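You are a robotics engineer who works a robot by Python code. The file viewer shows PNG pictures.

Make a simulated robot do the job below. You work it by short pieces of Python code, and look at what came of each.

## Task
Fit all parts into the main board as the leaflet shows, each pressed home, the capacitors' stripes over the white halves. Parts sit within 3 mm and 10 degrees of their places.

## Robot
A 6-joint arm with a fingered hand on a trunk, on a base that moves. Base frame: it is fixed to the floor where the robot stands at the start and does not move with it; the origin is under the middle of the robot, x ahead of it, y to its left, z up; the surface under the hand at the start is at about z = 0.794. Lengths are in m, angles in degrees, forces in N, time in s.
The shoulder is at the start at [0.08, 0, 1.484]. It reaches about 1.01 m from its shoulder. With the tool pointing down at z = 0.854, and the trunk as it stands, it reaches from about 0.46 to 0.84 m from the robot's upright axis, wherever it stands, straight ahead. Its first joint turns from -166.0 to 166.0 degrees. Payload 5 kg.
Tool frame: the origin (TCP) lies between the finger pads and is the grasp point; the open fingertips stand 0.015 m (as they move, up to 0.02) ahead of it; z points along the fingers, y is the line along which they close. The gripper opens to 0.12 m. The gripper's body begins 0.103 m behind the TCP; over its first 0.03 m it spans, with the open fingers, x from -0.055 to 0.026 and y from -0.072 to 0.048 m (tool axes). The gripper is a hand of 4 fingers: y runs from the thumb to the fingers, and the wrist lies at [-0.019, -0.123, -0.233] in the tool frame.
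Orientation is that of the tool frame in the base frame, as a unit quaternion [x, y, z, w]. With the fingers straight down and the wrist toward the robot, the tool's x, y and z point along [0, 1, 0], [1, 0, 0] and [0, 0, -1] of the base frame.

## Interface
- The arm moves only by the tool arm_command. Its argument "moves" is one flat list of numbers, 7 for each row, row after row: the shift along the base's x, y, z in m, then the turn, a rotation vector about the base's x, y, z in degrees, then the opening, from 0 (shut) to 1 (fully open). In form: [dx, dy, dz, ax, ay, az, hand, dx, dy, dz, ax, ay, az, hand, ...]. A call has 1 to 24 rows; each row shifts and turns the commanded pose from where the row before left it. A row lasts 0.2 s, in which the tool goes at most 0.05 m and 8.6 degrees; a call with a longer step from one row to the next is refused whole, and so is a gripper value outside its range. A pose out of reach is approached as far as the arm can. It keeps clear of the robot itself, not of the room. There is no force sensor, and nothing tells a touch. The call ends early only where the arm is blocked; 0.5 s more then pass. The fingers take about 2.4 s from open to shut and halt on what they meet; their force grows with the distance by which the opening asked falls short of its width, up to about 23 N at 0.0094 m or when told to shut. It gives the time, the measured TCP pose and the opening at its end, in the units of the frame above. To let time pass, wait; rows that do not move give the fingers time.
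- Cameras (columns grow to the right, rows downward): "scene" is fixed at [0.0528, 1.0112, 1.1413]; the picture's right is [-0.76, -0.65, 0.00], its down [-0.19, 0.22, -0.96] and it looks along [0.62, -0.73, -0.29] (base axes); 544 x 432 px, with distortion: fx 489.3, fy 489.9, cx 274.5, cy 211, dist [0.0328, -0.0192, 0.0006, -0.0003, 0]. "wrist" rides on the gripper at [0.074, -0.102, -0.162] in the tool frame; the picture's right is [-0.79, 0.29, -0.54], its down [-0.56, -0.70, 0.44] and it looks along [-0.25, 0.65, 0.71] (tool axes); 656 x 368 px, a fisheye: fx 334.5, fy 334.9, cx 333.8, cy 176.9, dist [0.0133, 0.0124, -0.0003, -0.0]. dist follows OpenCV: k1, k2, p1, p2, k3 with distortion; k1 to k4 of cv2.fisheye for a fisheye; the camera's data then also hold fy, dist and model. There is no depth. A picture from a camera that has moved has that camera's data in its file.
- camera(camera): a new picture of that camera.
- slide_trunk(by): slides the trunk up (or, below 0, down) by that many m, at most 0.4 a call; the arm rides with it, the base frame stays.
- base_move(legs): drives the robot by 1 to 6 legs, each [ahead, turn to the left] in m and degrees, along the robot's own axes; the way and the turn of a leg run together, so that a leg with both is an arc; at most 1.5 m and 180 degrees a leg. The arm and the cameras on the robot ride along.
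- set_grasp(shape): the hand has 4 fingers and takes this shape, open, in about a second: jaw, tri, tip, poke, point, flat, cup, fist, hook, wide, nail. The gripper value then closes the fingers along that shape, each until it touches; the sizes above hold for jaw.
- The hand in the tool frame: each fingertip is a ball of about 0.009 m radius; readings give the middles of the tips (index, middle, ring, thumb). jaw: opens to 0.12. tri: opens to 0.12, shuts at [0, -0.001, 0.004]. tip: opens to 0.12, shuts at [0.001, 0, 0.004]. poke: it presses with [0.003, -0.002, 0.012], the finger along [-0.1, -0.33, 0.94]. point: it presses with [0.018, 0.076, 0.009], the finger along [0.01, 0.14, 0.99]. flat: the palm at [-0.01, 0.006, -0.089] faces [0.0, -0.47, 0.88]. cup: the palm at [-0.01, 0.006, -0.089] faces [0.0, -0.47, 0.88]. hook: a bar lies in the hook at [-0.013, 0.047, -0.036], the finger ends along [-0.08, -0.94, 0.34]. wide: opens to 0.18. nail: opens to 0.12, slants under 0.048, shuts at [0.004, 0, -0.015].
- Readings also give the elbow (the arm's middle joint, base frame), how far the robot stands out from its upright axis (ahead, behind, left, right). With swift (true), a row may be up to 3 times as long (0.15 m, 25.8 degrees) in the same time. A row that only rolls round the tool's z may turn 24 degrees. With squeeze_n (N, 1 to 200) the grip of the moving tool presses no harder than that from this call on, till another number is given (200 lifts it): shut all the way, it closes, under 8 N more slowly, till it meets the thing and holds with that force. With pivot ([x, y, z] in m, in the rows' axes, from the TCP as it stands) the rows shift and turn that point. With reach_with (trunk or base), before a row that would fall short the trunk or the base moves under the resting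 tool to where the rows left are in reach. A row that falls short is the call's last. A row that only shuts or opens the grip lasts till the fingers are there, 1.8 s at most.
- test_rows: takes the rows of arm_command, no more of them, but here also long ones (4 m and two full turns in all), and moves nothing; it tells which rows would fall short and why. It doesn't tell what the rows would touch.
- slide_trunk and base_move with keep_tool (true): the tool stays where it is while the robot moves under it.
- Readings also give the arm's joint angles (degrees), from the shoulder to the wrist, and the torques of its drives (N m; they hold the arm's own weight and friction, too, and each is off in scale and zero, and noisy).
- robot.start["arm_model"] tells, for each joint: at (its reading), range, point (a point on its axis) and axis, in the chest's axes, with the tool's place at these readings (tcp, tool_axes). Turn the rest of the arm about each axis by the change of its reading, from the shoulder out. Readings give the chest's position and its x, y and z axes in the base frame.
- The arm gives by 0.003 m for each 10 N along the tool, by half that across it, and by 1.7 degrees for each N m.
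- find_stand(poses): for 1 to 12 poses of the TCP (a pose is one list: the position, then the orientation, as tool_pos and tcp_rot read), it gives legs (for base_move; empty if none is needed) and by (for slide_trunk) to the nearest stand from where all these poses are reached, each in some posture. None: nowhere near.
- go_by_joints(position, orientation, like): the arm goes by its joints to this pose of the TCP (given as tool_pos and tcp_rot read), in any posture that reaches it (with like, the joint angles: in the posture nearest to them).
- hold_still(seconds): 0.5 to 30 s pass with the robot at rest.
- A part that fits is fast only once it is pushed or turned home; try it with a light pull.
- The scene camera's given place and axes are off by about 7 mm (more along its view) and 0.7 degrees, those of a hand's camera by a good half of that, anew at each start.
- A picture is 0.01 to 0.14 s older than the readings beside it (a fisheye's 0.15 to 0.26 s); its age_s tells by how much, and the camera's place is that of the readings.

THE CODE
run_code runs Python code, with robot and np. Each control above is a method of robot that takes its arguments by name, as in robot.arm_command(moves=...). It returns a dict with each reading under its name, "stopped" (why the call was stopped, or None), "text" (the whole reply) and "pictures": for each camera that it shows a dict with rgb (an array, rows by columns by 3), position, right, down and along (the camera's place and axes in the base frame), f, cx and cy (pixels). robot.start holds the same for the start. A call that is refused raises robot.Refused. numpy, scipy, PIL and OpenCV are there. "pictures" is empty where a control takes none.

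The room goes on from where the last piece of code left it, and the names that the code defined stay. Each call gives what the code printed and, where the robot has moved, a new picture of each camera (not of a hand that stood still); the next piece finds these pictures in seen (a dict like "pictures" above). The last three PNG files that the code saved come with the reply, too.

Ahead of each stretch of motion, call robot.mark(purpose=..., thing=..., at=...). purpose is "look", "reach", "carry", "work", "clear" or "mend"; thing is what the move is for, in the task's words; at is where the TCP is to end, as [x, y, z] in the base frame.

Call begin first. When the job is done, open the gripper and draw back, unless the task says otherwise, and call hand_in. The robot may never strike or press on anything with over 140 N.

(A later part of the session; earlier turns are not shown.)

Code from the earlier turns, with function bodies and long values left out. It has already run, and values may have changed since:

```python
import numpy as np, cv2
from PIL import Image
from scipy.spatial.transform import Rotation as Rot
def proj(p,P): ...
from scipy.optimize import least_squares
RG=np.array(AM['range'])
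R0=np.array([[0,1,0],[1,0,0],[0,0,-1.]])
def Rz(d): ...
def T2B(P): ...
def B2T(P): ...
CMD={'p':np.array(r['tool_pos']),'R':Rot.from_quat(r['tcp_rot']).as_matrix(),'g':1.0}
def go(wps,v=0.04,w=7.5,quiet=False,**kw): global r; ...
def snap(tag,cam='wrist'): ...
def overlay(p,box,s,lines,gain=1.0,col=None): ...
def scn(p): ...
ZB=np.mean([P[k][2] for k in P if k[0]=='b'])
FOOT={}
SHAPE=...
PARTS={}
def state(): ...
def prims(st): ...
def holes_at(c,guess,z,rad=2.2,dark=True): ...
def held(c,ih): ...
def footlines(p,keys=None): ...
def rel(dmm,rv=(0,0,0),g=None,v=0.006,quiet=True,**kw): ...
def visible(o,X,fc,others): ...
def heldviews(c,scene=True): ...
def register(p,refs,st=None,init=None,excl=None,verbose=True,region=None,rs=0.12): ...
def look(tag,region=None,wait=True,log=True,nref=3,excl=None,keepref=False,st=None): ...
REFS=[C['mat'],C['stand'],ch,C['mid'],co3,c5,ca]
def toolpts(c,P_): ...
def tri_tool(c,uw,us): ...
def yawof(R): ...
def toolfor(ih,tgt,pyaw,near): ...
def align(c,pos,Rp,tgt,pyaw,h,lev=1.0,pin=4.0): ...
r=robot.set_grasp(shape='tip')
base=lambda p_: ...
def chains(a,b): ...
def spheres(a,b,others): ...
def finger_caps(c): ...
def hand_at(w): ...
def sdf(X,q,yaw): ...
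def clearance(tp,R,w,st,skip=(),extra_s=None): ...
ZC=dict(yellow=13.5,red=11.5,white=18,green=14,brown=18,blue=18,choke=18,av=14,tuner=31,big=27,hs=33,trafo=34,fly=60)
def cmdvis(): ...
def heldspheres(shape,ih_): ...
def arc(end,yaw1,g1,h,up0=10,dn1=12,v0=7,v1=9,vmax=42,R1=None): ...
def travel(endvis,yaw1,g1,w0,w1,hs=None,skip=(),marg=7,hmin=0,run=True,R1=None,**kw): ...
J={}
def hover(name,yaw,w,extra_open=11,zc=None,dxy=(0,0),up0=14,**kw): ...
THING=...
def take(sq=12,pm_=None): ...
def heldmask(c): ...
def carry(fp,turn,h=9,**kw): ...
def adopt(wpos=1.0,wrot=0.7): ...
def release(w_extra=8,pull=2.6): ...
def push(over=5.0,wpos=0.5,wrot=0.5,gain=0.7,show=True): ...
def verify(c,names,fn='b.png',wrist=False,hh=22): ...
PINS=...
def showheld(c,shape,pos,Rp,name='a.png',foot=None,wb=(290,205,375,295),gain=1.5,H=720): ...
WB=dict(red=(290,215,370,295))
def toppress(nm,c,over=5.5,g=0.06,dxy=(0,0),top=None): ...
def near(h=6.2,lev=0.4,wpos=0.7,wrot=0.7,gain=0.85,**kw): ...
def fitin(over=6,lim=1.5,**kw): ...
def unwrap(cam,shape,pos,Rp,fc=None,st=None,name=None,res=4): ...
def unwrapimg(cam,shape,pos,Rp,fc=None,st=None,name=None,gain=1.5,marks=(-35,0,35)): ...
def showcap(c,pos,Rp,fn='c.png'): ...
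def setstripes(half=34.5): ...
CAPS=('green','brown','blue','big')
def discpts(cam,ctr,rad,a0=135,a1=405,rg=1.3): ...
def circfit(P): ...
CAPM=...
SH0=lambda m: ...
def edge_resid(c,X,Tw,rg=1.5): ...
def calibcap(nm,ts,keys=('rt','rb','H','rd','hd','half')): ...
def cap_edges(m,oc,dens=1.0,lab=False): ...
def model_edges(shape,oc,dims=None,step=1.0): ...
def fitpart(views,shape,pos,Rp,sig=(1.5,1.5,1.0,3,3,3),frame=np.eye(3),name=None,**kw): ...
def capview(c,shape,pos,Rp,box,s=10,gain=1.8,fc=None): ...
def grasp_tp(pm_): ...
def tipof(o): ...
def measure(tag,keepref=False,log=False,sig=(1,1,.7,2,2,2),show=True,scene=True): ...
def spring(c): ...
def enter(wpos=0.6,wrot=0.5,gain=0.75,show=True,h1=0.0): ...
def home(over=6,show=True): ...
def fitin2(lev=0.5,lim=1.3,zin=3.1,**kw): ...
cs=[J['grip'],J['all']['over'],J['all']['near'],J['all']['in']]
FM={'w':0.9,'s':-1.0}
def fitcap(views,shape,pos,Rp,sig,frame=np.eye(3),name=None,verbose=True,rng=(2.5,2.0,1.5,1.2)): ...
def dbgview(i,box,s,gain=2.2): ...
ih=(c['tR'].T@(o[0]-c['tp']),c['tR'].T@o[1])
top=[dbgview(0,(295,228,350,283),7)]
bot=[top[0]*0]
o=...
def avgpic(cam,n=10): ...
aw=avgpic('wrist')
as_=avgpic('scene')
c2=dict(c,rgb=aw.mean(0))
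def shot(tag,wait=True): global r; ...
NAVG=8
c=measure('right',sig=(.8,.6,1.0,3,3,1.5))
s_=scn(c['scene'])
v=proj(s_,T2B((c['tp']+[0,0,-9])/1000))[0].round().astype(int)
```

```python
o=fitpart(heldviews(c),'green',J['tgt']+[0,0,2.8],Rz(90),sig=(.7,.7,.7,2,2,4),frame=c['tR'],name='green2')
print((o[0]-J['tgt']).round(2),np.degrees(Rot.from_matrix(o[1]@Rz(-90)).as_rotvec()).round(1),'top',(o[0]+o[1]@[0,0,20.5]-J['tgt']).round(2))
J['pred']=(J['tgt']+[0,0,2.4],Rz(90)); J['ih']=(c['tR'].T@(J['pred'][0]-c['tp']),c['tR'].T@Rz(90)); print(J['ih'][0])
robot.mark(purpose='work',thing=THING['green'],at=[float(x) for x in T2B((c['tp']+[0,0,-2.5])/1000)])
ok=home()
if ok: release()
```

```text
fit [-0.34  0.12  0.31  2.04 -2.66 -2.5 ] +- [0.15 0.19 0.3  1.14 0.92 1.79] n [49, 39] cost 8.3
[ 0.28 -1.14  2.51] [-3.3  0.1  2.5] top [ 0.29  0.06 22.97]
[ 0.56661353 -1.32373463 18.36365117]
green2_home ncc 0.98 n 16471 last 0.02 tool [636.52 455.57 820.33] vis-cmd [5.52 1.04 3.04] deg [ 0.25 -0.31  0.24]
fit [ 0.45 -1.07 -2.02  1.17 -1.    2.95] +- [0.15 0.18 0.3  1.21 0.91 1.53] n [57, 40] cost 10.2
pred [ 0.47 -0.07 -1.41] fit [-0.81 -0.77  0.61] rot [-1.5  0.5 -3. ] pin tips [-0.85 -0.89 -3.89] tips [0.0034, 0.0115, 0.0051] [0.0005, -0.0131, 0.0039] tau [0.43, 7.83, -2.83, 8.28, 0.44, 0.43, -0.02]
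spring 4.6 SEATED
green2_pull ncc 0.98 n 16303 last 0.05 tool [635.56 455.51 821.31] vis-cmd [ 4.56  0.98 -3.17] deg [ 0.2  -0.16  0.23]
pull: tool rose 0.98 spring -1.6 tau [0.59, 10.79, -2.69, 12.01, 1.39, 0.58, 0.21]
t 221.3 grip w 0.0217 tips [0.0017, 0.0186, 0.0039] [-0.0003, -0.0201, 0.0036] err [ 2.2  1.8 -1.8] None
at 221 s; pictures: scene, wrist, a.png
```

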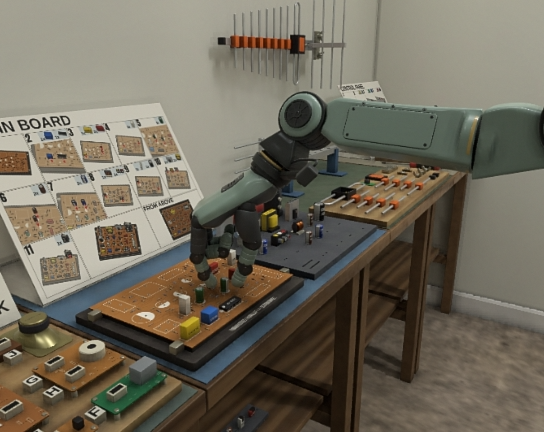

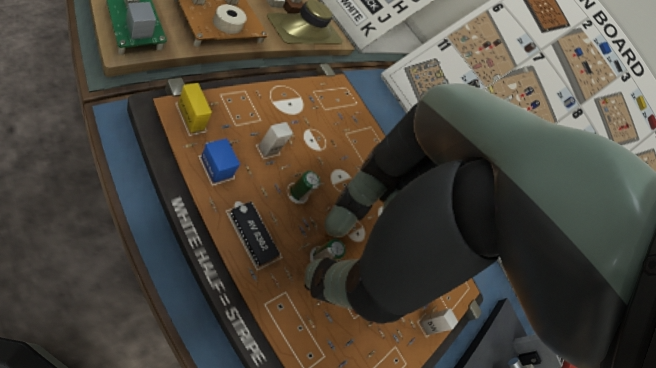

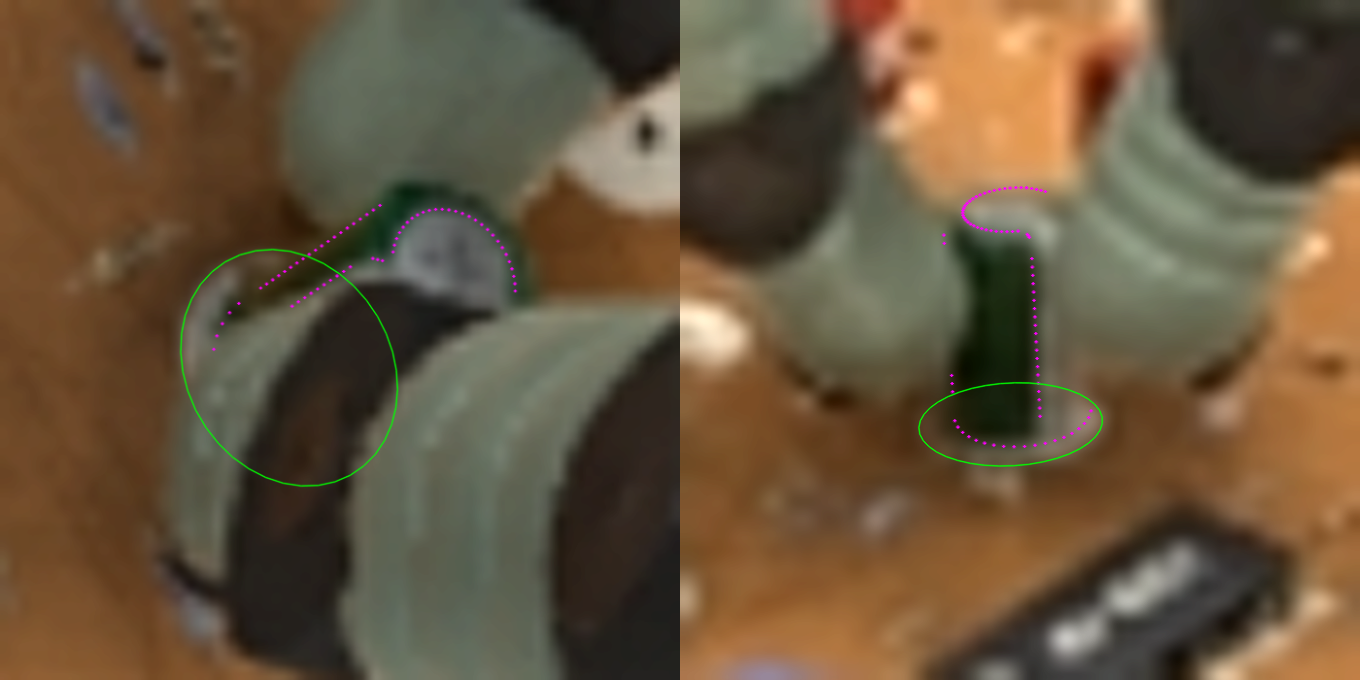

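```python
def table(nm,fp,turn,w,yaws,moved={},zc=None,eo=(11,8)):
    old={k:dict(PARTS[k]) for k in moved}
    for k,(f_,t_) in moved.items(): PARTS[k].update(p=np.array([*FOOT[f_][:2],ZB*1000]),yaw=t_,on='board')
    st=state(); zc=ZC[PARTS[nm]['shape']] if zc is None else zc; tg=np.array([*FOOT[fp][:2],ZB*1000]); out=[]
    for py in yaws:
        qy=py+turn
        if qy>150: qy-=360
        a=clearance(PARTS[nm]['p']+[0,0,zc+4.5],Rz(py)@R0,w+eo[0],st,(nm,)); b=clearance(tg+[0,0,zc+3.5],Rz(qy)@R0,w+eo[1],st,(nm,))
        out.append('%d>%d: %s %s / %s %s'%(py,qy,a[0],a[1],b[0],b[1]))
    for k in old: PARTS[k].update(old[k])
    print(nm,fp,moved); print('  '+'\n  '.join(out))
table('brown1','brownB',180,13,(-75,-60,-50,-45,-40,60,75,90))
table('brown2','brownB',180,13,(-75,-60,-50,-45,-40,60,75,90))
table('brown2','brownA',0,13,(-60,-45,-30,-15,0,15,30,45,60),{'brown1':('brownB',180)})
table('brown1','brownA',0,13,(-60,-45,-30,-15,0,15,30,45,60),{'brown2':('brownB',180)})
```

```text
brown1 brownB {}
  -75>105: 2.8 blue2 / 5.7 red1
  -60>120: 9.5 blue2 / 5.5 red1
  -50>130: 11.8 choke / 6.9 red1
  -45>135: 11.2 choke / 8.0 red1
  -40>140: 11.2 choke / 9.4 red1
  60>-120: 7.8 blue2 / 11.2 red2
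  75>-105: 2.7 blue2 / 12.2 red1
  90>-90: 0.4 blue2 / 7.3 red1
brown2 brownB {}
  -75>105: -3.2 big / 5.7 red1
  -60>120: 4.8 big / 5.5 red1
  -50>130: 10.5 choke / 6.9 red1
  -45>135: 11.1 hs2 / 8.0 red1
  -40>140: 9.4 hs2 / 9.4 red1
  60>-120: 4.9 big / 11.2 red2
  75>-105: -1.9 big / 12.2 red1
  90>-90: -5.7 big / 7.3 red1
brown2 brownA {'brown1': ('brownB', 180)}
  -60>-60: 4.8 big / 13.6 brown1
  -45>-45: 11.1 hs2 / 7.4 brown1
  -30>-30: 6.3 hs2 / 1.3 brown1
  -15>-15: 3.8 hs2 / -3.5 brown1
  0>0: 4.0 hs2 / -5.1 brown1
  15>15: 10.4 hs2 / -2.5 brown1
  30>30: 19.2 hs2 / 2.9 brown1
  45>45: 12.0 choke / 7.0 red1
  60>60: 4.9 big / 5.3 red1
brown1 brownA {'brown2': ('brownB', 180)}
  -60>-60: 9.5 blue2 / 13.6 brown2
  -45>-45: 11.2 choke / 7.4 brown2
  -30>-30: 13.0 av / 1.3 brown2
  -15>-15: 7.6 av / -3.5 brown2
  0>0: 4.4 av / -5.1 brown2
  15>15: 4.8 av / -2.5 brown2
  30>30: 7.2 av / 2.9 brown2
  45>45: 11.1 av / 7.0 red1
  60>60: 7.8 blue2 / 5.3 red1
at 221 s; pictures: none, as the robot has not moved
```

```python
table('brown2','brownB',180,13,(-60,-55,-50,-45,-40),{'brown1':('brownA',0)})
def seatwrist(c,nm):
    v=PARTS[nm]; o=fitpart([(c,finger_caps(c),state())],v['shape'],v['p'],Rz(v['yaw']),sig=(.12,.12,1.5,.5,.5,3),name=nm,verbose=False)
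    print('wrist seat',nm,(o[0]-v['p']).round(2),np.degrees(Rot.from_matrix(o[1]@Rz(-v['yaw'])).as_rotvec()).round(1),round(o[2],2))
cc=look('green2_done',wait=False,log=False); seatwrist(cc,'green2'); seatwrist(cc,'green1'); seatwrist(cc,'white2')
c=hover('brown1',-38,13)
verify(c,['green2'])
Image.fromarray(capview(c,'brown',J['pm'],np.eye(3),(285,220,355,290),8,fc=finger_caps(c))).save('c.png')
```

```text
brown2 brownB {'brown1': ('brownA', 0)}
  -60>120: 4.8 big / 5.5 red1
  -55>125: 7.8 big / 6.0 red1
  -50>130: 10.5 choke / 6.9 red1
  -45>135: 11.1 hs2 / 7.4 brown1
  -40>140: 9.4 hs2 / 5.4 brown1
green2_done ncc 0.98 n 15985 last 0.02 tool [634.69 455.94 821.67] vis-cmd [ 3.69  1.41 -2.81] deg [ 0.2  -0.06  0.33]
wrist seat green2 [ 0.02 -0.05 -0.56] [ 0.2 -0.1  0.6] 0.18
wrist seat green1 [ 0.04 -0.05  0.48] [-0.1 -0.1  0.7] 0.23
wrist seat white2 [ 0.06 -0.03 -0.23] [-0.1 -0.2  3.1] 0.25
h 853 rows 13 ends [2.1, 10.1]
ik ok True lo [  0.  -3.   0.  90. -15. -65. -38.] hi [ 18.   2.   0. 101.  23. -61.  25.]
t 224.6 T [0.633  0.1866 0.835 ] err mm [ 3.1  0.8 -2.5] deg [ 0.04 -0.11  0.43] w 0.0246 tau [0.37, 12.06, -2.81, 12.79, -0.28, 1.42, 0.18]
brown1_hover ncc 0.96 n 35885 last 0.04 tool [632.55 186.18 834.7 ] vis-cmd [ 2.59  0.4  -2.83] deg [0.18 0.12 0.32]
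fit [ 0.18 -0.04 -0.07 -0.01 -0.01 -0.16] +- [0.08 0.19 0.26 0.19 0.18 0.46] n [104, 106] cost 15.8
part [630.3  188.59 793.43] map [630.12 188.63 793.5 ]
seat green2 [-0.58 -0.46  0.94] [-0.6  0.7  0.1] 0.15
at 225 s; pictures: scene, wrist, b.png, c.png
```

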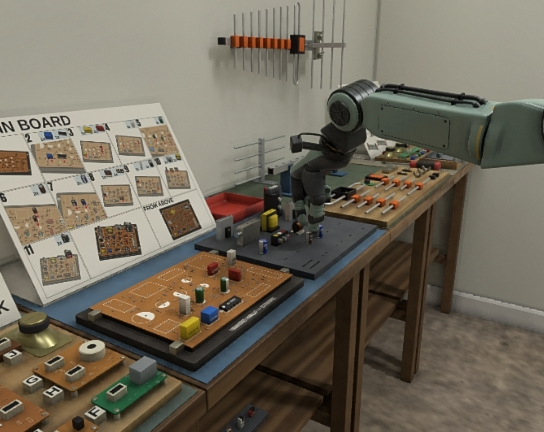

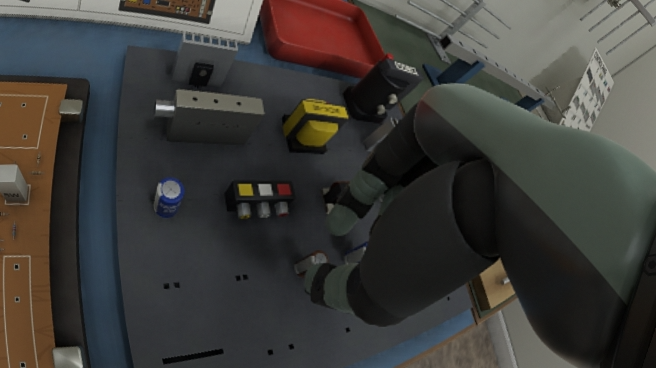

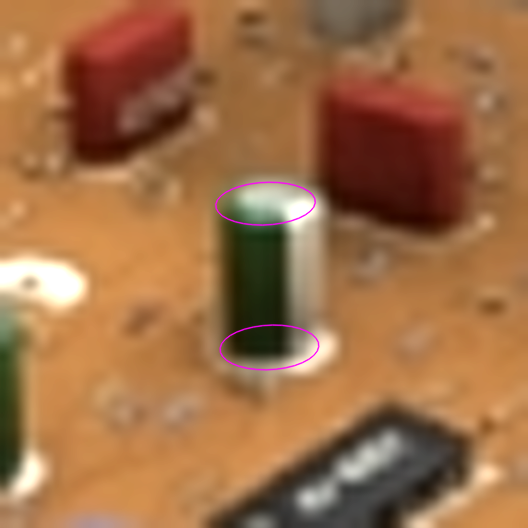

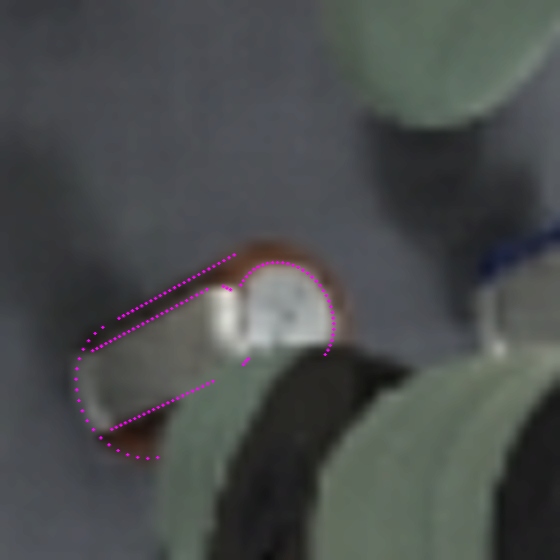

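```python
TURN={'brownA':0,'brownB':180,'blueA':90,'blueB':0,'big':180,'choke':0,'av':0,'tuner':90,'hsL':90,'hsR':0,'trafo':0,'fly':0}
FSH={'brownA':'brown','brownB':'brown','blueA':'blue','blueB':'blue','big':'big','choke':'choke','av':'av','tuner':'tuner','hsL':'hs','hsR':'hs','trafo':'trafo','fly':'fly'}
RF={x['tag']:x for x in REFS}
def seenby(c,X,marg=3):
    o=B2T(c['position'])*1000; u=proj(c,T2B(X/1000)); ok=(u[:,0]>8)&(u[:,0]<648)&(u[:,1]>8)&(u[:,1]<360)
    if 'tp' in c:
        fc=finger_caps(c); ok&=visible(o,X,(fc[0],fc[1]+marg),[q for q in prims(c['state']) if q[0] in PARTS])
    ok&=~((u[:,0]>295)&(u[:,1]>70)&(u[:,1]<330)&(u[:,0]+u[:,1]*0.9>500))
    return ok&(np.linalg.norm(X-o,axis=1)<330)
HOLES={}
import warnings; warnings.simplefilter('ignore')
for fp,t in TURN.items():
    g=np.array([FOOT[fp][:2]+(Rz(t)@[a,b,0])[:2] for a,b in PINS[FSH[fp]]]); res=[[] for _ in g]
    for tag,cam in RF.items():
        if 'tp' not in cam or not('over' in tag or 'done' in tag): continue
        ok=seenby(cam,np.c_[g,np.full(len(g),ZB*1000)])
        for i in np.where(ok)[0]:
            h=holes_at(cam,[g[i]],ZB,1.8)[0]
            if np.isfinite(h).all() and np.linalg.norm(h-g[i])<1.6: res[i].append(h)
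    HOLES[fp]=np.array([np.median(x,0) if len(x) else [np.nan]*2 for x in res])
    print(fp,[((Rz(-t)@np.r_[h-FOOT[fp][:2],0])[:2].round(2).tolist(),len(x),np.std(x,0).max().round(2) if len(x) else None) for h,x in zip(HOLES[fp],res)])
```

```text
brownA [([-0.05, 2.56], 7, np.float64(0.09)), ([0.12, -2.46], 7, np.float64(0.26))]
brownB [([0.08, 2.38], 10, np.float64(0.07)), ([0.02, -2.61], 8, np.float64(0.18))]
blueA [([0.13, 3.8], 7, np.float64(0.06)), ([0.12, -3.72], 6, np.float64(0.06))]
blueB [([0.01, 4.04], 8, np.float64(0.14)), ([0.0, -3.5], 9, np.float64(0.23))]
big [([-0.06, 4.97], 8, np.float64(0.06)), ([-0.09, -5.07], 7, np.float64(0.15))]
choke [([6.21, 8.15], 7, np.float64(0.15)), ([6.19, -7.98], 6, np.float64(0.19)), ([-5.87, 8.17], 6, np.float64(0.1)), ([-5.91, -7.98], 6, np.float64(0.44))]
av [([0.11, 17.13], 9, np.float64(0.11)), ([0.1, -16.95], 10, np.float64(0.21)), ([4.14, 0.11], 10, np.float64(0.4))]
tuner [([-0.09, 24.91], 8, np.float64(0.08)), ([-0.07, -8.17], 11, np.float64(0.12)), ([-0.04, -25.2], 12, np.float64(0.11))]
hsL [([3.17, 16.8], 7, np.float64(0.15)), ([3.04, -17.22], 8, np.float64(0.39)), ([-2.58, -0.26], 6, np.float64(0.18))]
hsR [([3.23, 16.95], 6, np.float64(0.14)), ([3.19, -16.91], 6, np.float64(0.14)), ([-2.54, -0.13], 6, np.float64(0.23))]
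trafo [([13.22, 7.16], 6, np.float64(0.15)), ([13.14, -6.84], 7, np.float64(0.16)), ([-12.86, 12.19], 8, np.float64(0.21)), ([-12.9, -11.86], 7, np.float64(0.1))]
fly [([12.26, 9.06], 7, np.float64(0.46)), ([12.02, -9.3], 6, np.float64(0.2)), ([-11.54, 14.89], 7, np.float64(0.4)), ([-11.93, -15.22], 7, np.float64(0.19))]
at 225 s; pictures: none, as the robot has not moved
```

```python
PINS.update(av=[(0,17),(0,-17),(4,0)],hs=[(3.2,17),(3.2,-17),(-2.55,0)])
for fp,t in TURN.items():
    g=np.array([FOOT[fp][:2]+(Rz(t)@[a,b,0])[:2] for a,b in PINS[FSH[fp]]]); d=(HOLES[fp]-g).mean(0); FOOT[fp]=np.r_[FOOT[fp][:2]+d,FOOT[fp][2:]]; print(fp,d.round(2),end='; ')
PARTS['green2']['p']=PARTS['green2']['p']+[-0.2,-0.1,0]
def apin(): return -6.0 if J['shape'] in CAPS else 4.5
def ptof(o,z): return (o[0]+o[1]@[0,0,z]-J['tgt']).round(2)
def measure(tag,keepref=False,log=False,sig=(1,1,.7,2,2,2),show=True,scene=True):
    c=look(J['name']+'_'+tag,excl=heldmask(J['hover']),keepref=keepref,log=log); pos,Rp=held(c,J['ih']); sh=J['shape']
    if sh in CAPS: sig=(sig[0],min(sig[1],.6),sig[2],sig[3]*.7,sig[4]*.8,sig[5]*2.5)
    o=fitpart(heldviews(c,scene),sh,pos,Rp,sig=sig,frame=c['tR'],name=J['name']); J['c']=c; J['fit']=o; J['pred']=(pos,Rp); J.setdefault('all',{})[tag]=c
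    print('pred',(pos-J['tgt']).round(2),'fit',(o[0]-J['tgt']).round(2),'rot',np.degrees(Rot.from_matrix(o[1]@Rz(-J['turn'])).as_rotvec()).round(1),'top',ptof(o,SHAPE[sh][0][4])[:2],'tips',c['tips'][0],c['tips'][3],'tau',r['joint torques'])
    if show:
        if sh in CAPS:
            ctr=o[0]+[0,0,SHAPE[sh][0][4]/2-3]; u=proj(c,T2B(ctr/1000))[0].round().astype(int); k=35 if sh!='big' else 50; s_=scn(c['scene']); v=proj(s_,T2B(ctr/1000))[0].round().astype(int); k2=20 if sh!='big' else 28; ims=[]
            for cam,box in((c,(u[0]-k,u[1]-k,u[0]+k,u[1]+k)),(s_,(v[0]-k2,v[1]-k2,v[0]+k2,v[1]+k2))):
                s=700//(box[2]-box[0]); im=capview(cam,sh,o[0],o[1],box,s,fc=finger_caps(c))
                for l in footlines(cam,[J['fp']]): cv2.polylines(im,[(((np.array(l)-box[:2]+.5)*s-.5)*16).astype(np.int32)],False,(0,255,0),1,cv2.LINE_AA,4)
                ims.append(cv2.resize(im,(680,680)))
            Image.fromarray(np.hstack(ims)).save('a.png')
        else: showheld(c,sh,o[0],o[1],foot=J['fp'],wb=WB.get(sh,(285,205,375,305)),gain=1.8)
    return c
def near(h=6.2,lev=0.4,wpos=0.7,wrot=0.7,gain=0.85,**kw):
    P_,R_=adopt(wpos,wrot); pc,Rc,d,rv=align(J['c'],P_,R_,J['tgt'],J['turn'],h,lev=lev,pin=apin()); print('align',d.round(2),rv.round(1))
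    pc=pc-np.r_[d[:2],0]*(1-gain)/1000
    go([(pc,Rc,0,0.002)],w=3,quiet=True); return measure('near',sig=(.6,.6,.5,1.5,1.5,1.5),**kw)
def enter(wpos=0.6,wrot=0.5,gain=0.75,show=True,h1=0.0):
    P_,R_=adopt(wpos,wrot); c=J['c']; robot.mark(purpose='work',thing=THING[J['shape']],at=[float(x) for x in T2B((c['tp']+J['tgt']-P_)/1000)])
    h=P_[2]-J['tgt'][2]; pc,Rc,d,rv=align(c,P_,R_,J['tgt'],J['turn'],h-0.7,lev=0,pin=apin()); print('last corr',d.round(2),rv.round(1))
    pc=pc-np.r_[d[:2],0]*(1-gain)/1000; J['free']=c['tp'][2]-B2T(c['cmd'][0])[2]*1000
    go([(pc,Rc,0,0.002),(pc+np.array([0,0,-(h-0.7)+h1])/1000,Rc,0,0.002)],w=3,quiet=True)
    c=measure('in',sig=(.8,.6,1.0,1.5,2,1.5),show=show); z=J['pred'][0][2]-J['tgt'][2]; print('entered to %.1f spring %.1f'%(z,spring(c))); return z
take(16)
c=carry('brownA',0)
```

```text
brownA [0.04 0.05]; brownB [-0.05  0.11]; blueA [-0.04  0.12]; blueB [0.01 0.27]; big [0.07 0.05]; choke [0.16 0.09]; av [0.12 0.1 ]; tuner [ 0.15 -0.07]; hsL [ 0.23 -0.07]; hsR [ 0.01 -0.03]; trafo [0.15 0.16]; fly [ 0.2  -0.14]; corr [ -2.5   0.4 -18.7]
t 227.5 grip w 0.0111 tips [0.0016, 0.012, 0.0035] [-0.0009, -0.0129, 0.0029] err [ 2.2 -0.1 -2.3] None
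brown1_grip ncc 0.99 n 39362 last 0.02 tool [629.44 187.01 816.42] vis-cmd [ 1.97  0.81 -2.41] deg [0.19 0.11 0.31]
fit [-0.31 -0.2   0.17  0.78  0.77  1.51] +- [0.1  0.22 0.28 0.58 0.48 1.18] n [88, 63] cost 11.7
in hand [ 1.4  -0.79 22.75]
h 868 rows 14 ends [17.5, 29.0]
ik ok True lo [-18.   0.   0.  77. -33. -77.  24.] hi [ 18.  14.   0.  99. -14. -58.  64.]
t 230.8 T [0.7107 0.4556 0.8354] err mm [ 3.7  0.6 -1.4] deg [-0.11 -0.04  0.35] w 0.0108 tau [1.17, 16.54, -2.43, 12.16, -0.81, 0.94, 0.15]
brown1_over ncc 0.97 n 19847 last 0.03 tool [710.57 455.57 834.93] vis-cmd [ 3.5   0.5  -1.88] deg [0.03 0.15 0.23]
fit [ 0.61 -0.03 -0.15  0.03 -0.29 -2.2 ] +- [0.16 0.24 0.36 0.9  0.59 1.34] n [86, 35] cost 6.5
pred [ 2.16 -0.65  8.79] fit [ 2.44 -0.24  8.94] rot [0.4 1.  2.4] top [ 2.89 -0.41] tips [0.0016, 0.012, 0.0035] [0.0006, -0.0143, 0.0032] tau [0.84, 16.57, -2.87, 11.84, -0.98, 0.9, 0.14]
at 231 s; pictures: scene, wrist, a.png
```

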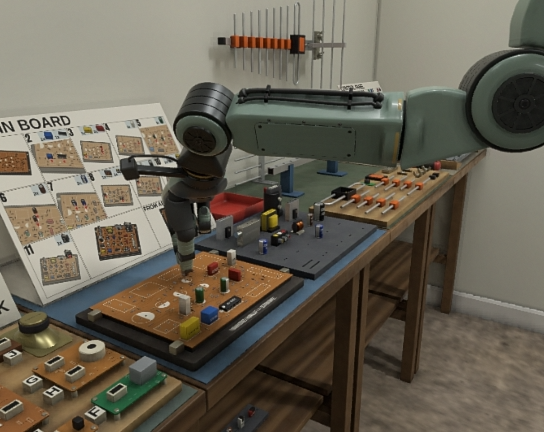

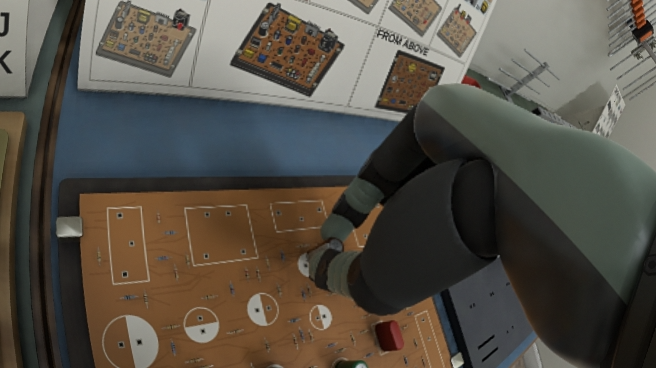

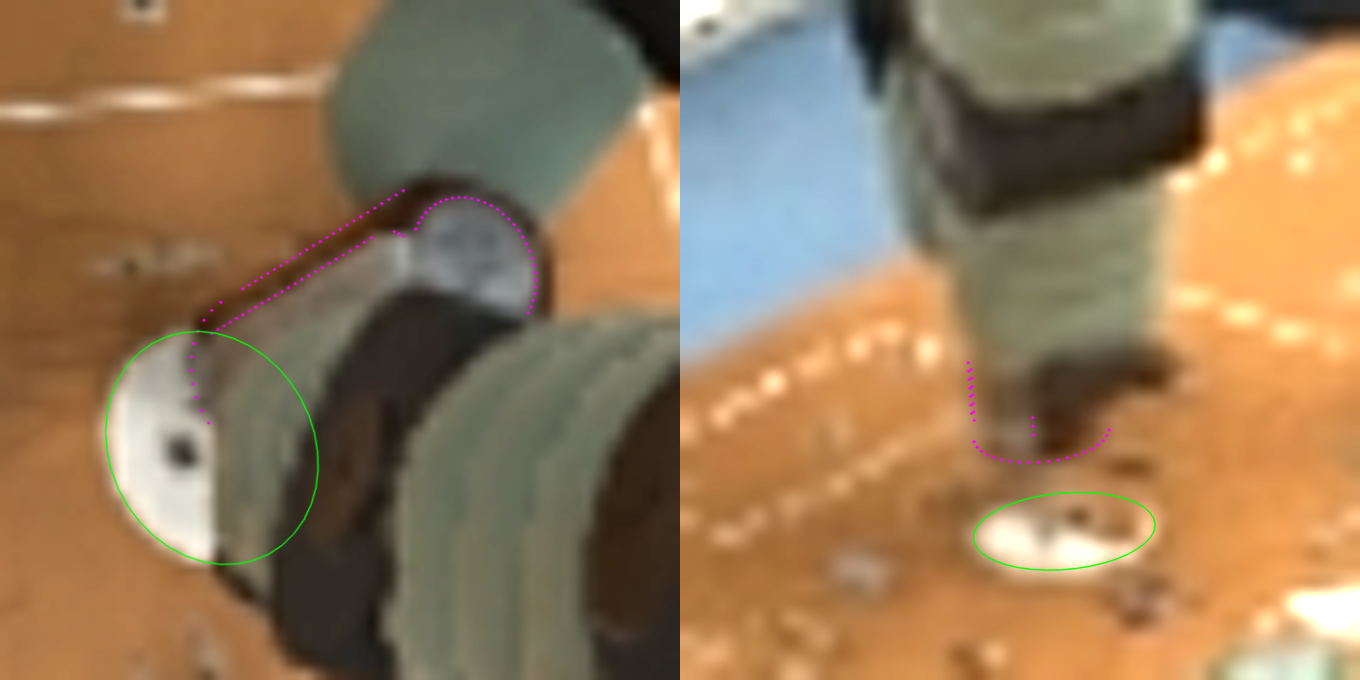

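```python
def fitin2(lev=0.5,lim=1.3,zin=3.2,**kw):
    near(show=False,lev=lev,wpos=0.8,**kw); e=(ptof(J['fit'],-apin())+ptof(J['pred'],-apin()))/2
    if np.hypot(*e[:2])>lim: near(h=5.9,lev=0,wpos=0.6,gain=0.7,show=False)
    if enter()>zin: print('NOT IN'); return False
    return home()
ok=fitin2()
if ok: release()
```

```text
align [-2.68  0.46 -2.71] [-0.2 -0.5 -1.8]
brown1_near ncc 0.99 n 20137 last 0.02 tool [707.46 456.45 832.52] vis-cmd [ 2.67  0.99 -1.57] deg [-0.03  0.02  0.17]
fit [ 0.31 -0.03 -0.03  0.07  0.54  1.49] +- [0.15 0.22 0.31 0.78 0.52 1.33] n [83, 22] cost 4.5
pred [-0.42  0.42  6.5 ] fit [-0.13  0.84  6.53] rot [ 0.7  0.  -1.5] top [-0.12  0.56] tips [0.0016, 0.012, 0.0035] [0.0012, -0.0136, 0.0036] tau [0.4, 16.71, -3.36, 12.11, -0.77, 0.67, 0.12]
last corr [ 0.26 -0.64 -0.7 ] [-0.  -0.   0.8]
brown1_in ncc 0.99 n 20759 last 0.02 tool [707.55 455.94 828.7 ] vis-cmd [2.56 0.97 1.12] deg [-0.05 -0.22  0.2 ]
fit [ 0.05  0.11 -0.4   0.21 -0.31  2.42] +- [0.2  0.3  0.44 0.82 0.53 1.39] n [75, 20] cost 5.8
pred [-0.1   0.17  2.7 ] fit [-0.11  0.12  3.1 ] rot [ 0.3  0.3 -2.4] top [ 0.02 -0.02] tips [0.0016, 0.012, 0.0035] [0.0012, -0.0136, 0.0036] tau [0.81, 12.75, -2.51, 8.94, -0.24, 0.37, 0.1]
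entered to 2.7 spring 2.7
brown1_home ncc 0.99 n 21054 last 0.02 tool [708.   456.08 825.  ] vis-cmd [3.02 1.1  3.42] deg [-0.01 -0.26  0.24]
fit [-0.32 -0.19 -1.14 -0.31 -0.33  1.68] +- [0.19 0.28 0.39 0.92 0.56 1.43] n [79, 17] cost 6.1
pred [ 0.37  0.33 -1.  ] fit [0.02 0.06 0.13] rot [ 0.  -0.1 -1.6] top [-0.04  0.05] tips [0.0016, 0.012, 0.0035] [0.0012, -0.0136, 0.0036] tau [1.42, 12.39, -2.42, 7.76, 0.1, 0.64, 0.19]
spring 5.0 SEATED
brown1_pull ncc 0.99 n 20995 last 0.06 tool [707.41 455.88 826.08] vis-cmd [ 2.43  0.9  -3.09] deg [-0.05  0.07  0.21]
pull: tool rose 1.08 spring -1.5 tau [1.08, 17.95, -2.85, 12.34, -1.11, 0.98, 0.23]
t 238.4 grip w 0.0217 tips [0.0023, 0.0194, 0.0054] [0.0001, -0.0208, 0.0032] err [ 3.   0.7 -1.5] None
at 238 s; pictures: scene, wrist, a.png
```

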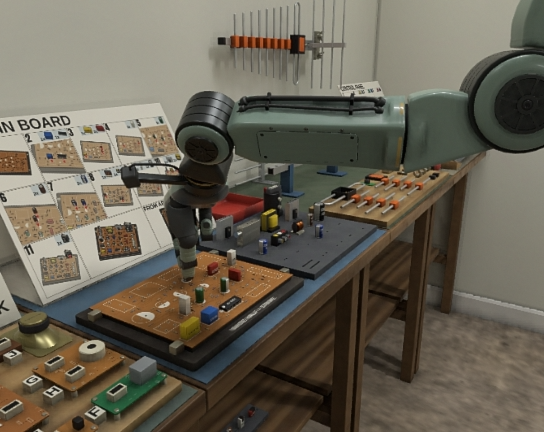

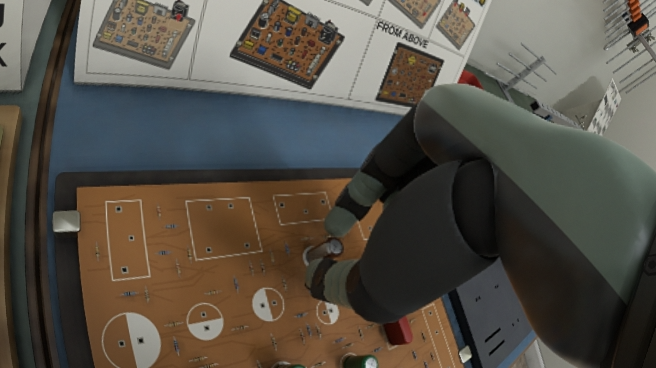

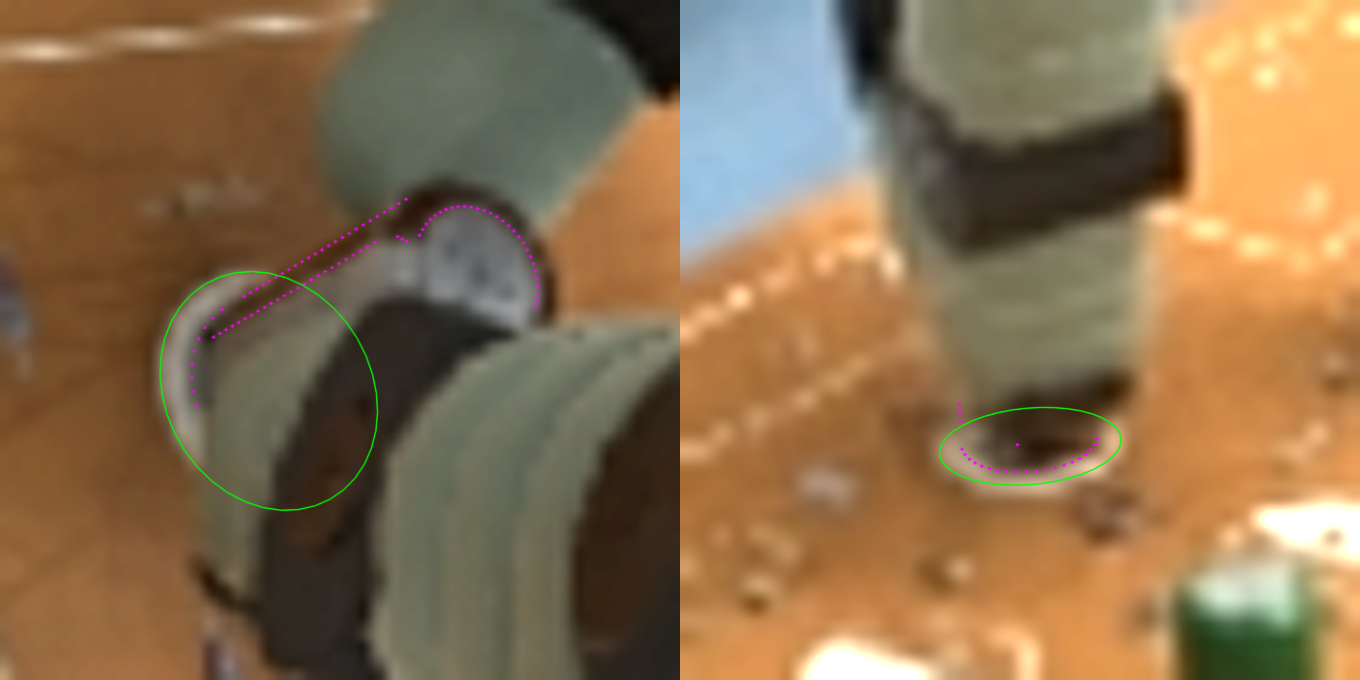

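```python
BV=[cc]
def donelook():
    c=look(J['name']+'_done',wait=False,log=False); BV.append(c); return c
cc=donelook(); seatwrist(cc,'brown1')
c=hover('brown2',-48,13)
verify(c,['brown1'])
Image.fromarray(capview(c,'brown',J['pm'],np.eye(3),(285,220,355,290),8,fc=finger_caps(c))).save('c.png')
```

```text
brown1_done ncc 0.99 n 20802 last 0.02 tool [707.69 455.91 826.61] vis-cmd [ 2.71  0.93 -2.57] deg [-0.05 -0.05  0.22]
wrist seat brown1 [0.04 0.06 0.31] [ 0.2  0.1 -0.9] 0.19
h 853 rows 15 ends [3.5, 10.1]
ik ok True lo [-19.   8.   0.  75. -34. -75.  28.] hi [ 25.  14.   0.  88. -16. -59.  66.]
t 241.8 T [0.6835 0.0858 0.8358] err mm [ 3.9 -0.  -2.5] deg [ 0.03 -0.11  0.53] w 0.0229 tau [0.63, 16.84, -2.71, 12.8, -0.35, 1.43, 0.2]
brown2_hover ncc 0.96 n 29642 last 0.08 tool [681.6   86.98 834.83] vis-cmd [ 1.98  1.11 -3.5 ] deg [0.29 0.01 0.44]
fit [-0.76  0.32 -0.05 -0.05 -0.02 -0.41] +- [0.07 0.19 0.26 0.19 0.18 0.47] n [108, 96] cost 15.8
part [680.35  88.94 793.45] map [681.1   88.64 793.5 ]
seat brown1 [0.13 0.12 0.13] [ 0.1 -0.1  0.1] 0.12
at 242 s; pictures: scene, wrist, b.png, c.png
```

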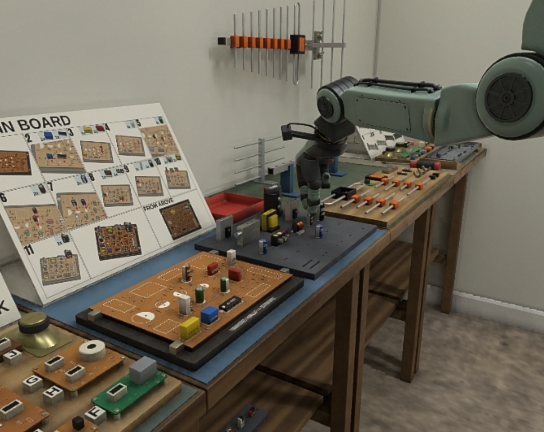

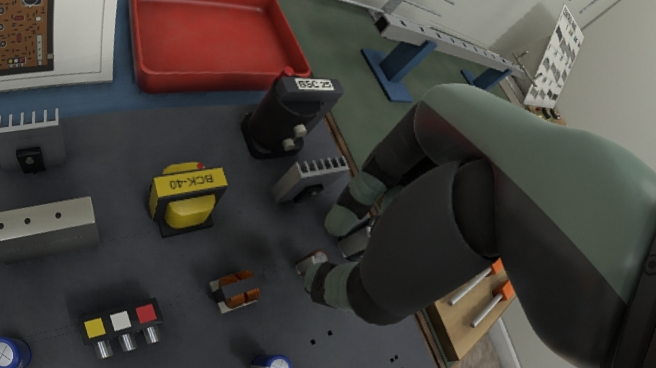

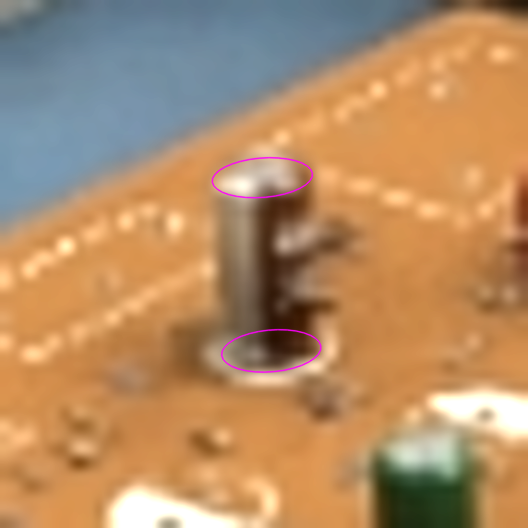

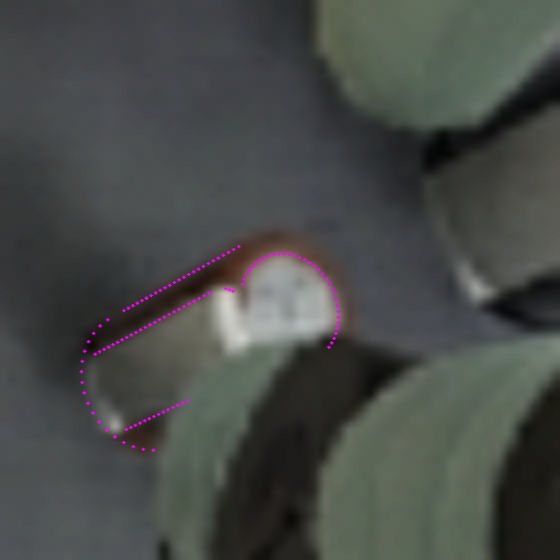

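```python
take(16,pm_=J['pm']*0.8+PARTS['brown2']['p']*0.2)
c=carry('brownB',180)
```

```text
corr [ -1.6  -0.2 -18.8]
t 244.6 grip w 0.0093 tips [0.0023, 0.011, 0.0043] [0.0002, -0.0141, 0.0028] err [ 3.5  3.3 -1.8] None
brown2_grip ncc 0.99 n 32935 last 0.01 tool [680.75  87.34 815.33] vis-cmd [ 2.73  1.63 -4.17] deg [0.23 0.02 0.44]
fit [-0.59  0.23  0.05  0.23  0.92 -2.58] +- [0.07 0.24 0.28 0.72 0.48 1.12] n [85, 51] cost 8.4
in hand [ 0.35 -2.09 21.79]
h 867 rows 27 ends [10.2, 10.6]
ik ok True lo [  -1.    9.    0.   25.  -17. -104. -136.] hi [ 27.  45.   0.  89.  37. -55.  30.]
t 251.0 T [0.6706 0.4591 0.8344] err mm [ 2.2  0.9 -1.4] deg [-0.04  0.11  0.38] w 0.008 tau [1.24, 24.22, -2.79, 8.27, 1.19, -0.78, 0.02]
brown2_over ncc 0.97 n 26903 last 0.03 tool [672.9  462.94 834.16] vis-cmd [ 4.49  4.67 -1.63] deg [-0.03  0.07  0.33]
fit [-0.63  0.69  1.05  0.68  0.6   5.31] +- [0.11 0.15 0.22 1.   0.59 1.44] n [80, 43] cost 8.7
pred [1.59 1.39 8.98] fit [1.56 1.98 7.93] rot [-1.  -0.9 -5. ] top [1.19 2.41] tips [0.0024, 0.0117, 0.0054] [-0.0001, -0.0147, 0.0033] tau [1.25, 24.14, -3.18, 8.62, 1.02, -0.84, 0.21]
at 252 s; pictures: scene, wrist, a.png
```

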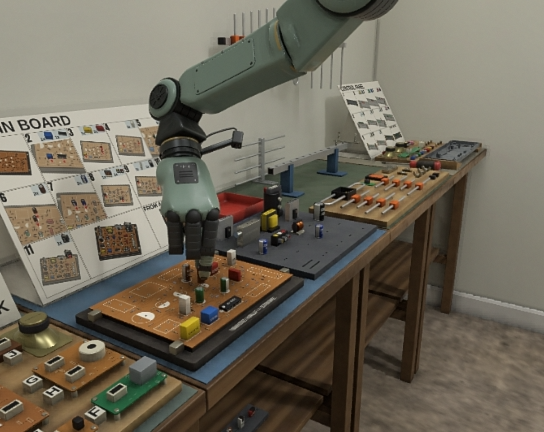

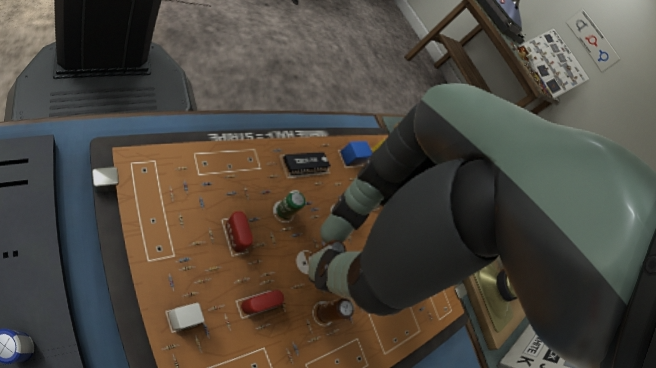

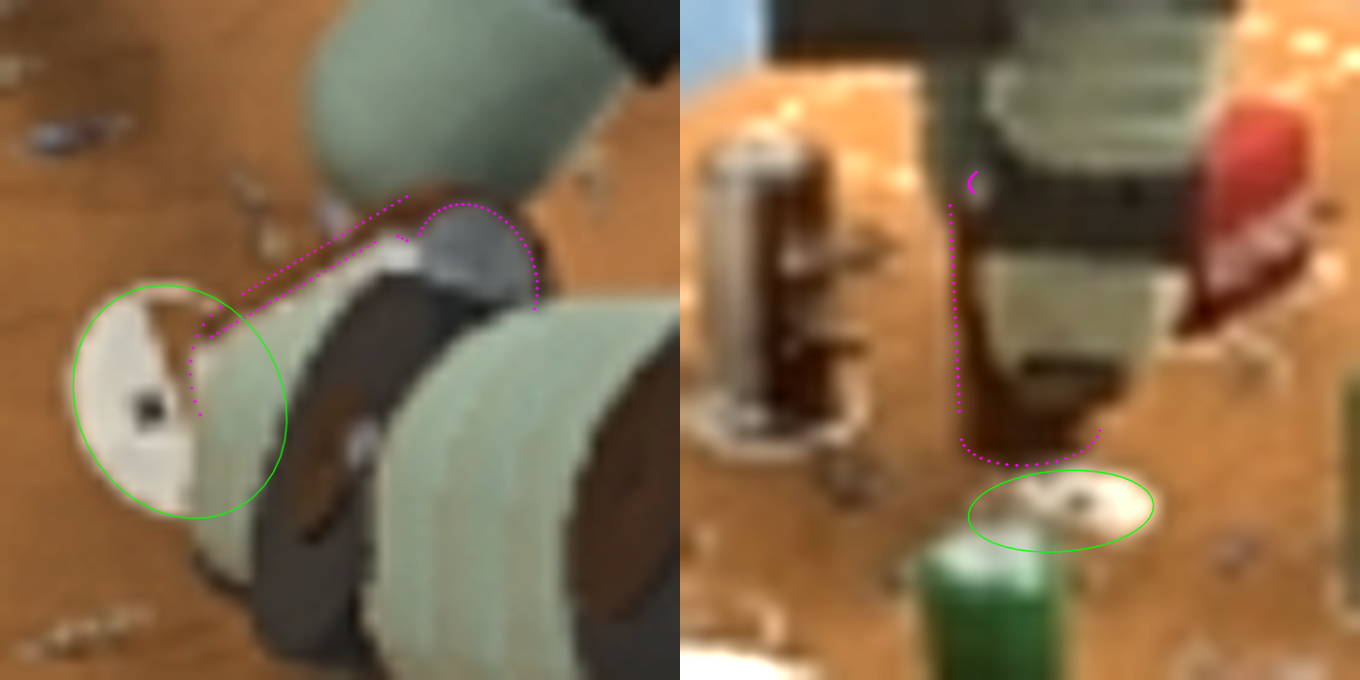

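```python
ok=fitin2()
if ok:
    release(); cc=donelook()
    for nm in('brown2','brown1','green2'): seatwrist(cc,nm)
    for nm,fp,t in(('blue1','blueA',90),('blue2','blueA',90),('blue1','blueB',0),('blue2','blueB',0)):
        table(nm,fp,t,16,(-60,-45,-30,-15,0,15,30,45) if t else (-75,-60,-45,-30,15,30,45,60))
```

```text
align [-1.42 -2.09 -1.93] [0.3 0.4 3.4]
brown2_near ncc 0.99 n 29374 last 0.04 tool [671.76 461.21 834.36] vis-cmd [4.55 4.71 0.5 ] deg [-0.34 -0.3  -1.54]
fit [-0.28  0.19  0.72 -0.13  1.11  2.74] +- [0.11 0.15 0.22 0.81 0.55 1.38] n [77, 42] cost 9.4
pred [0.43 0.17 8.34] fit [0.17 0.25 7.63] rot [-1.4  0.1 -4.6] top [0.22 0.85] tips [0.0024, 0.0117, 0.0054] [0.0004, -0.0154, 0.003] tau [0.97, 24.98, -2.83, 8.76, 0.88, -0.58, 0.14]
last corr [-0.29 -0.38 -0.7 ] [0.  0.  3.2]
brown2_in ncc 0.98 n 29751 last 0.03 tool [668.26 460.17 832.19] vis-cmd [1.27 3.95 6.24] deg [-0.37 -0.3  -3.24]
fit [-0.09 -0.04 -0.46  1.11 -4.12 -2.2 ] +- [0.11 0.15 0.22 0.92 0.67 1.58] n [62, 42] cost 9.4
pred [-3.21 -0.82  5.74] fit [-1.87  0.07  6.25] rot [ 1.3 -3.9  0.5] top [-3.58 -0.52] tips [0.0025, 0.0106, 0.005] [-0.0001, -0.0145, 0.0028] tau [1.34, 24.47, -2.85, 8.27, 0.84, -0.99, 0.17]
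entered to 5.7 spring 5.7
NOT IN
at 255 s; pictures: scene, wrist, a.png
```

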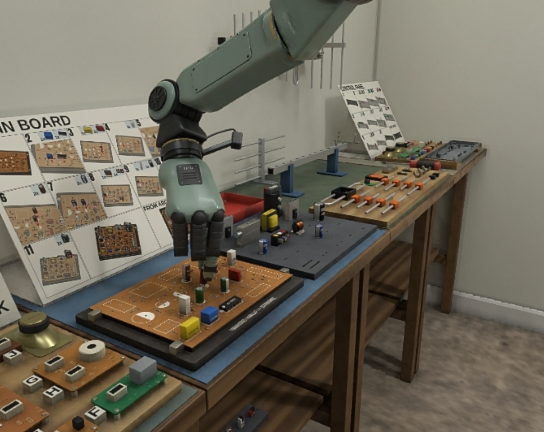

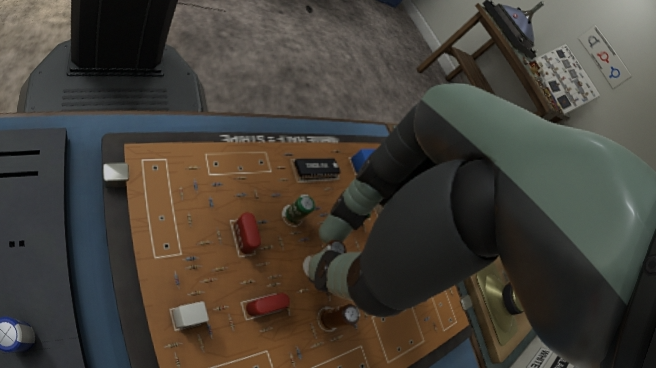

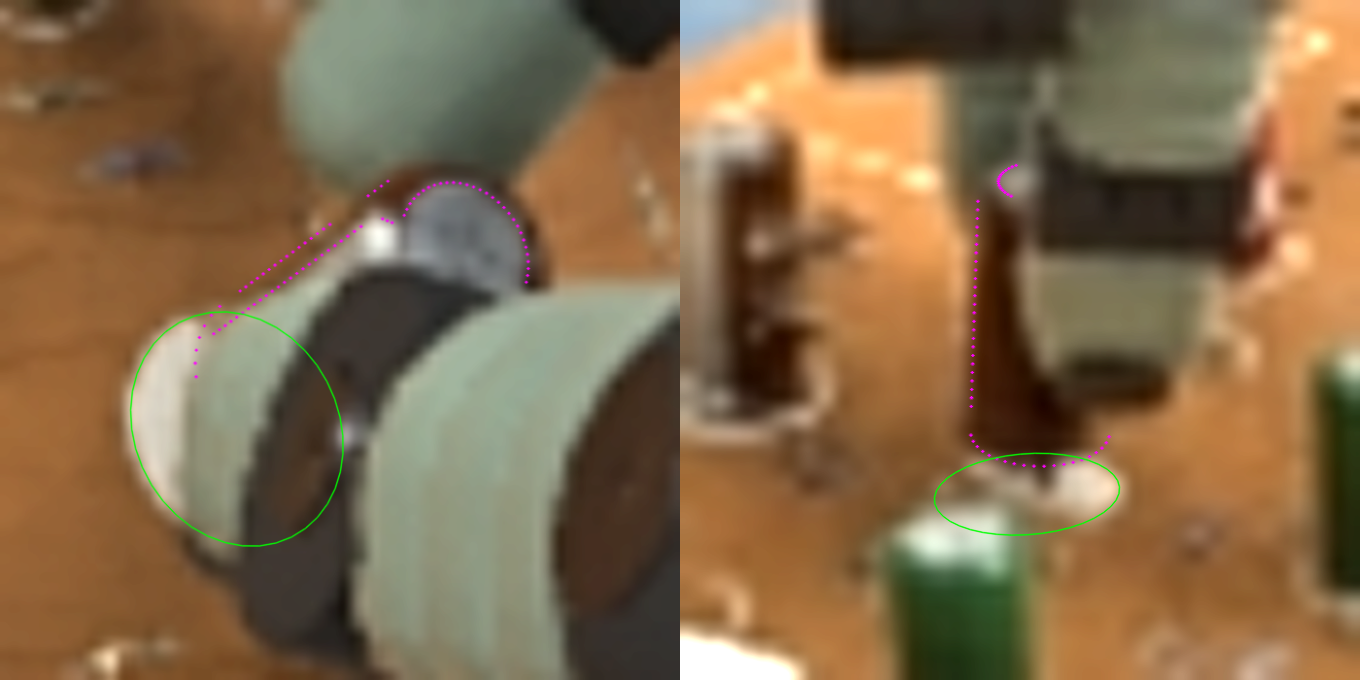

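```python
print(r['text'][:1500]); print(RG)
print(robot.test_rows(moves=[0,0,-0.001,0,0,0,0])['text'])
```

```text
time_s: 254.7
tool_pos: [0.5862, 0.5558, 0.8322]
tcp_rot: [-0.481, 0.876, 0.0, -0.001]
width: 0.0085
shape: tip
fingertips: [[0.0025, 0.0106, 0.005], [-0.0112, -0.003, -0.0688], [-0.0328, -0.0053, -0.0777], [-0.0001, -0.0145, 0.0028]]
joint angles: [-1.8, 50.8, 0.0, 11.5, 25.0, -90.6, -141.4]
joint torques: [1.34, 24.47, -2.85, 8.27, 0.84, -0.99, 0.17]
elbow: [0.4286, 0.4466, 1.2602]
trunk travel left (down, up): [-0.763, 0.077]
robot x, y, heading: [0.0158, 0.3627, 10.3]
stands out: [0.761, 0.296, 0.338, 0.338]
chest position: [0.0134, 0.3609, 1.4851]
chest axes: [[0.9834, 0.1814, -0.0001], [-0.1814, 0.9834, 0.0], [0.0001, 0.0, 1.0]]
[[-164.  164.]
 [ -66.  124.]
 [   0.    0.]
 [   2.  147.]
 [-164.  164.]
 [-115.  115.]
 [-172.  172.]]
every row is in reach
fingertips at the last pose, as now bent (base frame): [[0.575, 0.56, 0.826], [0.594, 0.563, 0.9], [0.608, 0.581, 0.909], [0.598, 0.548, 0.828]]
at 255 s; pictures: scene, wrist
```

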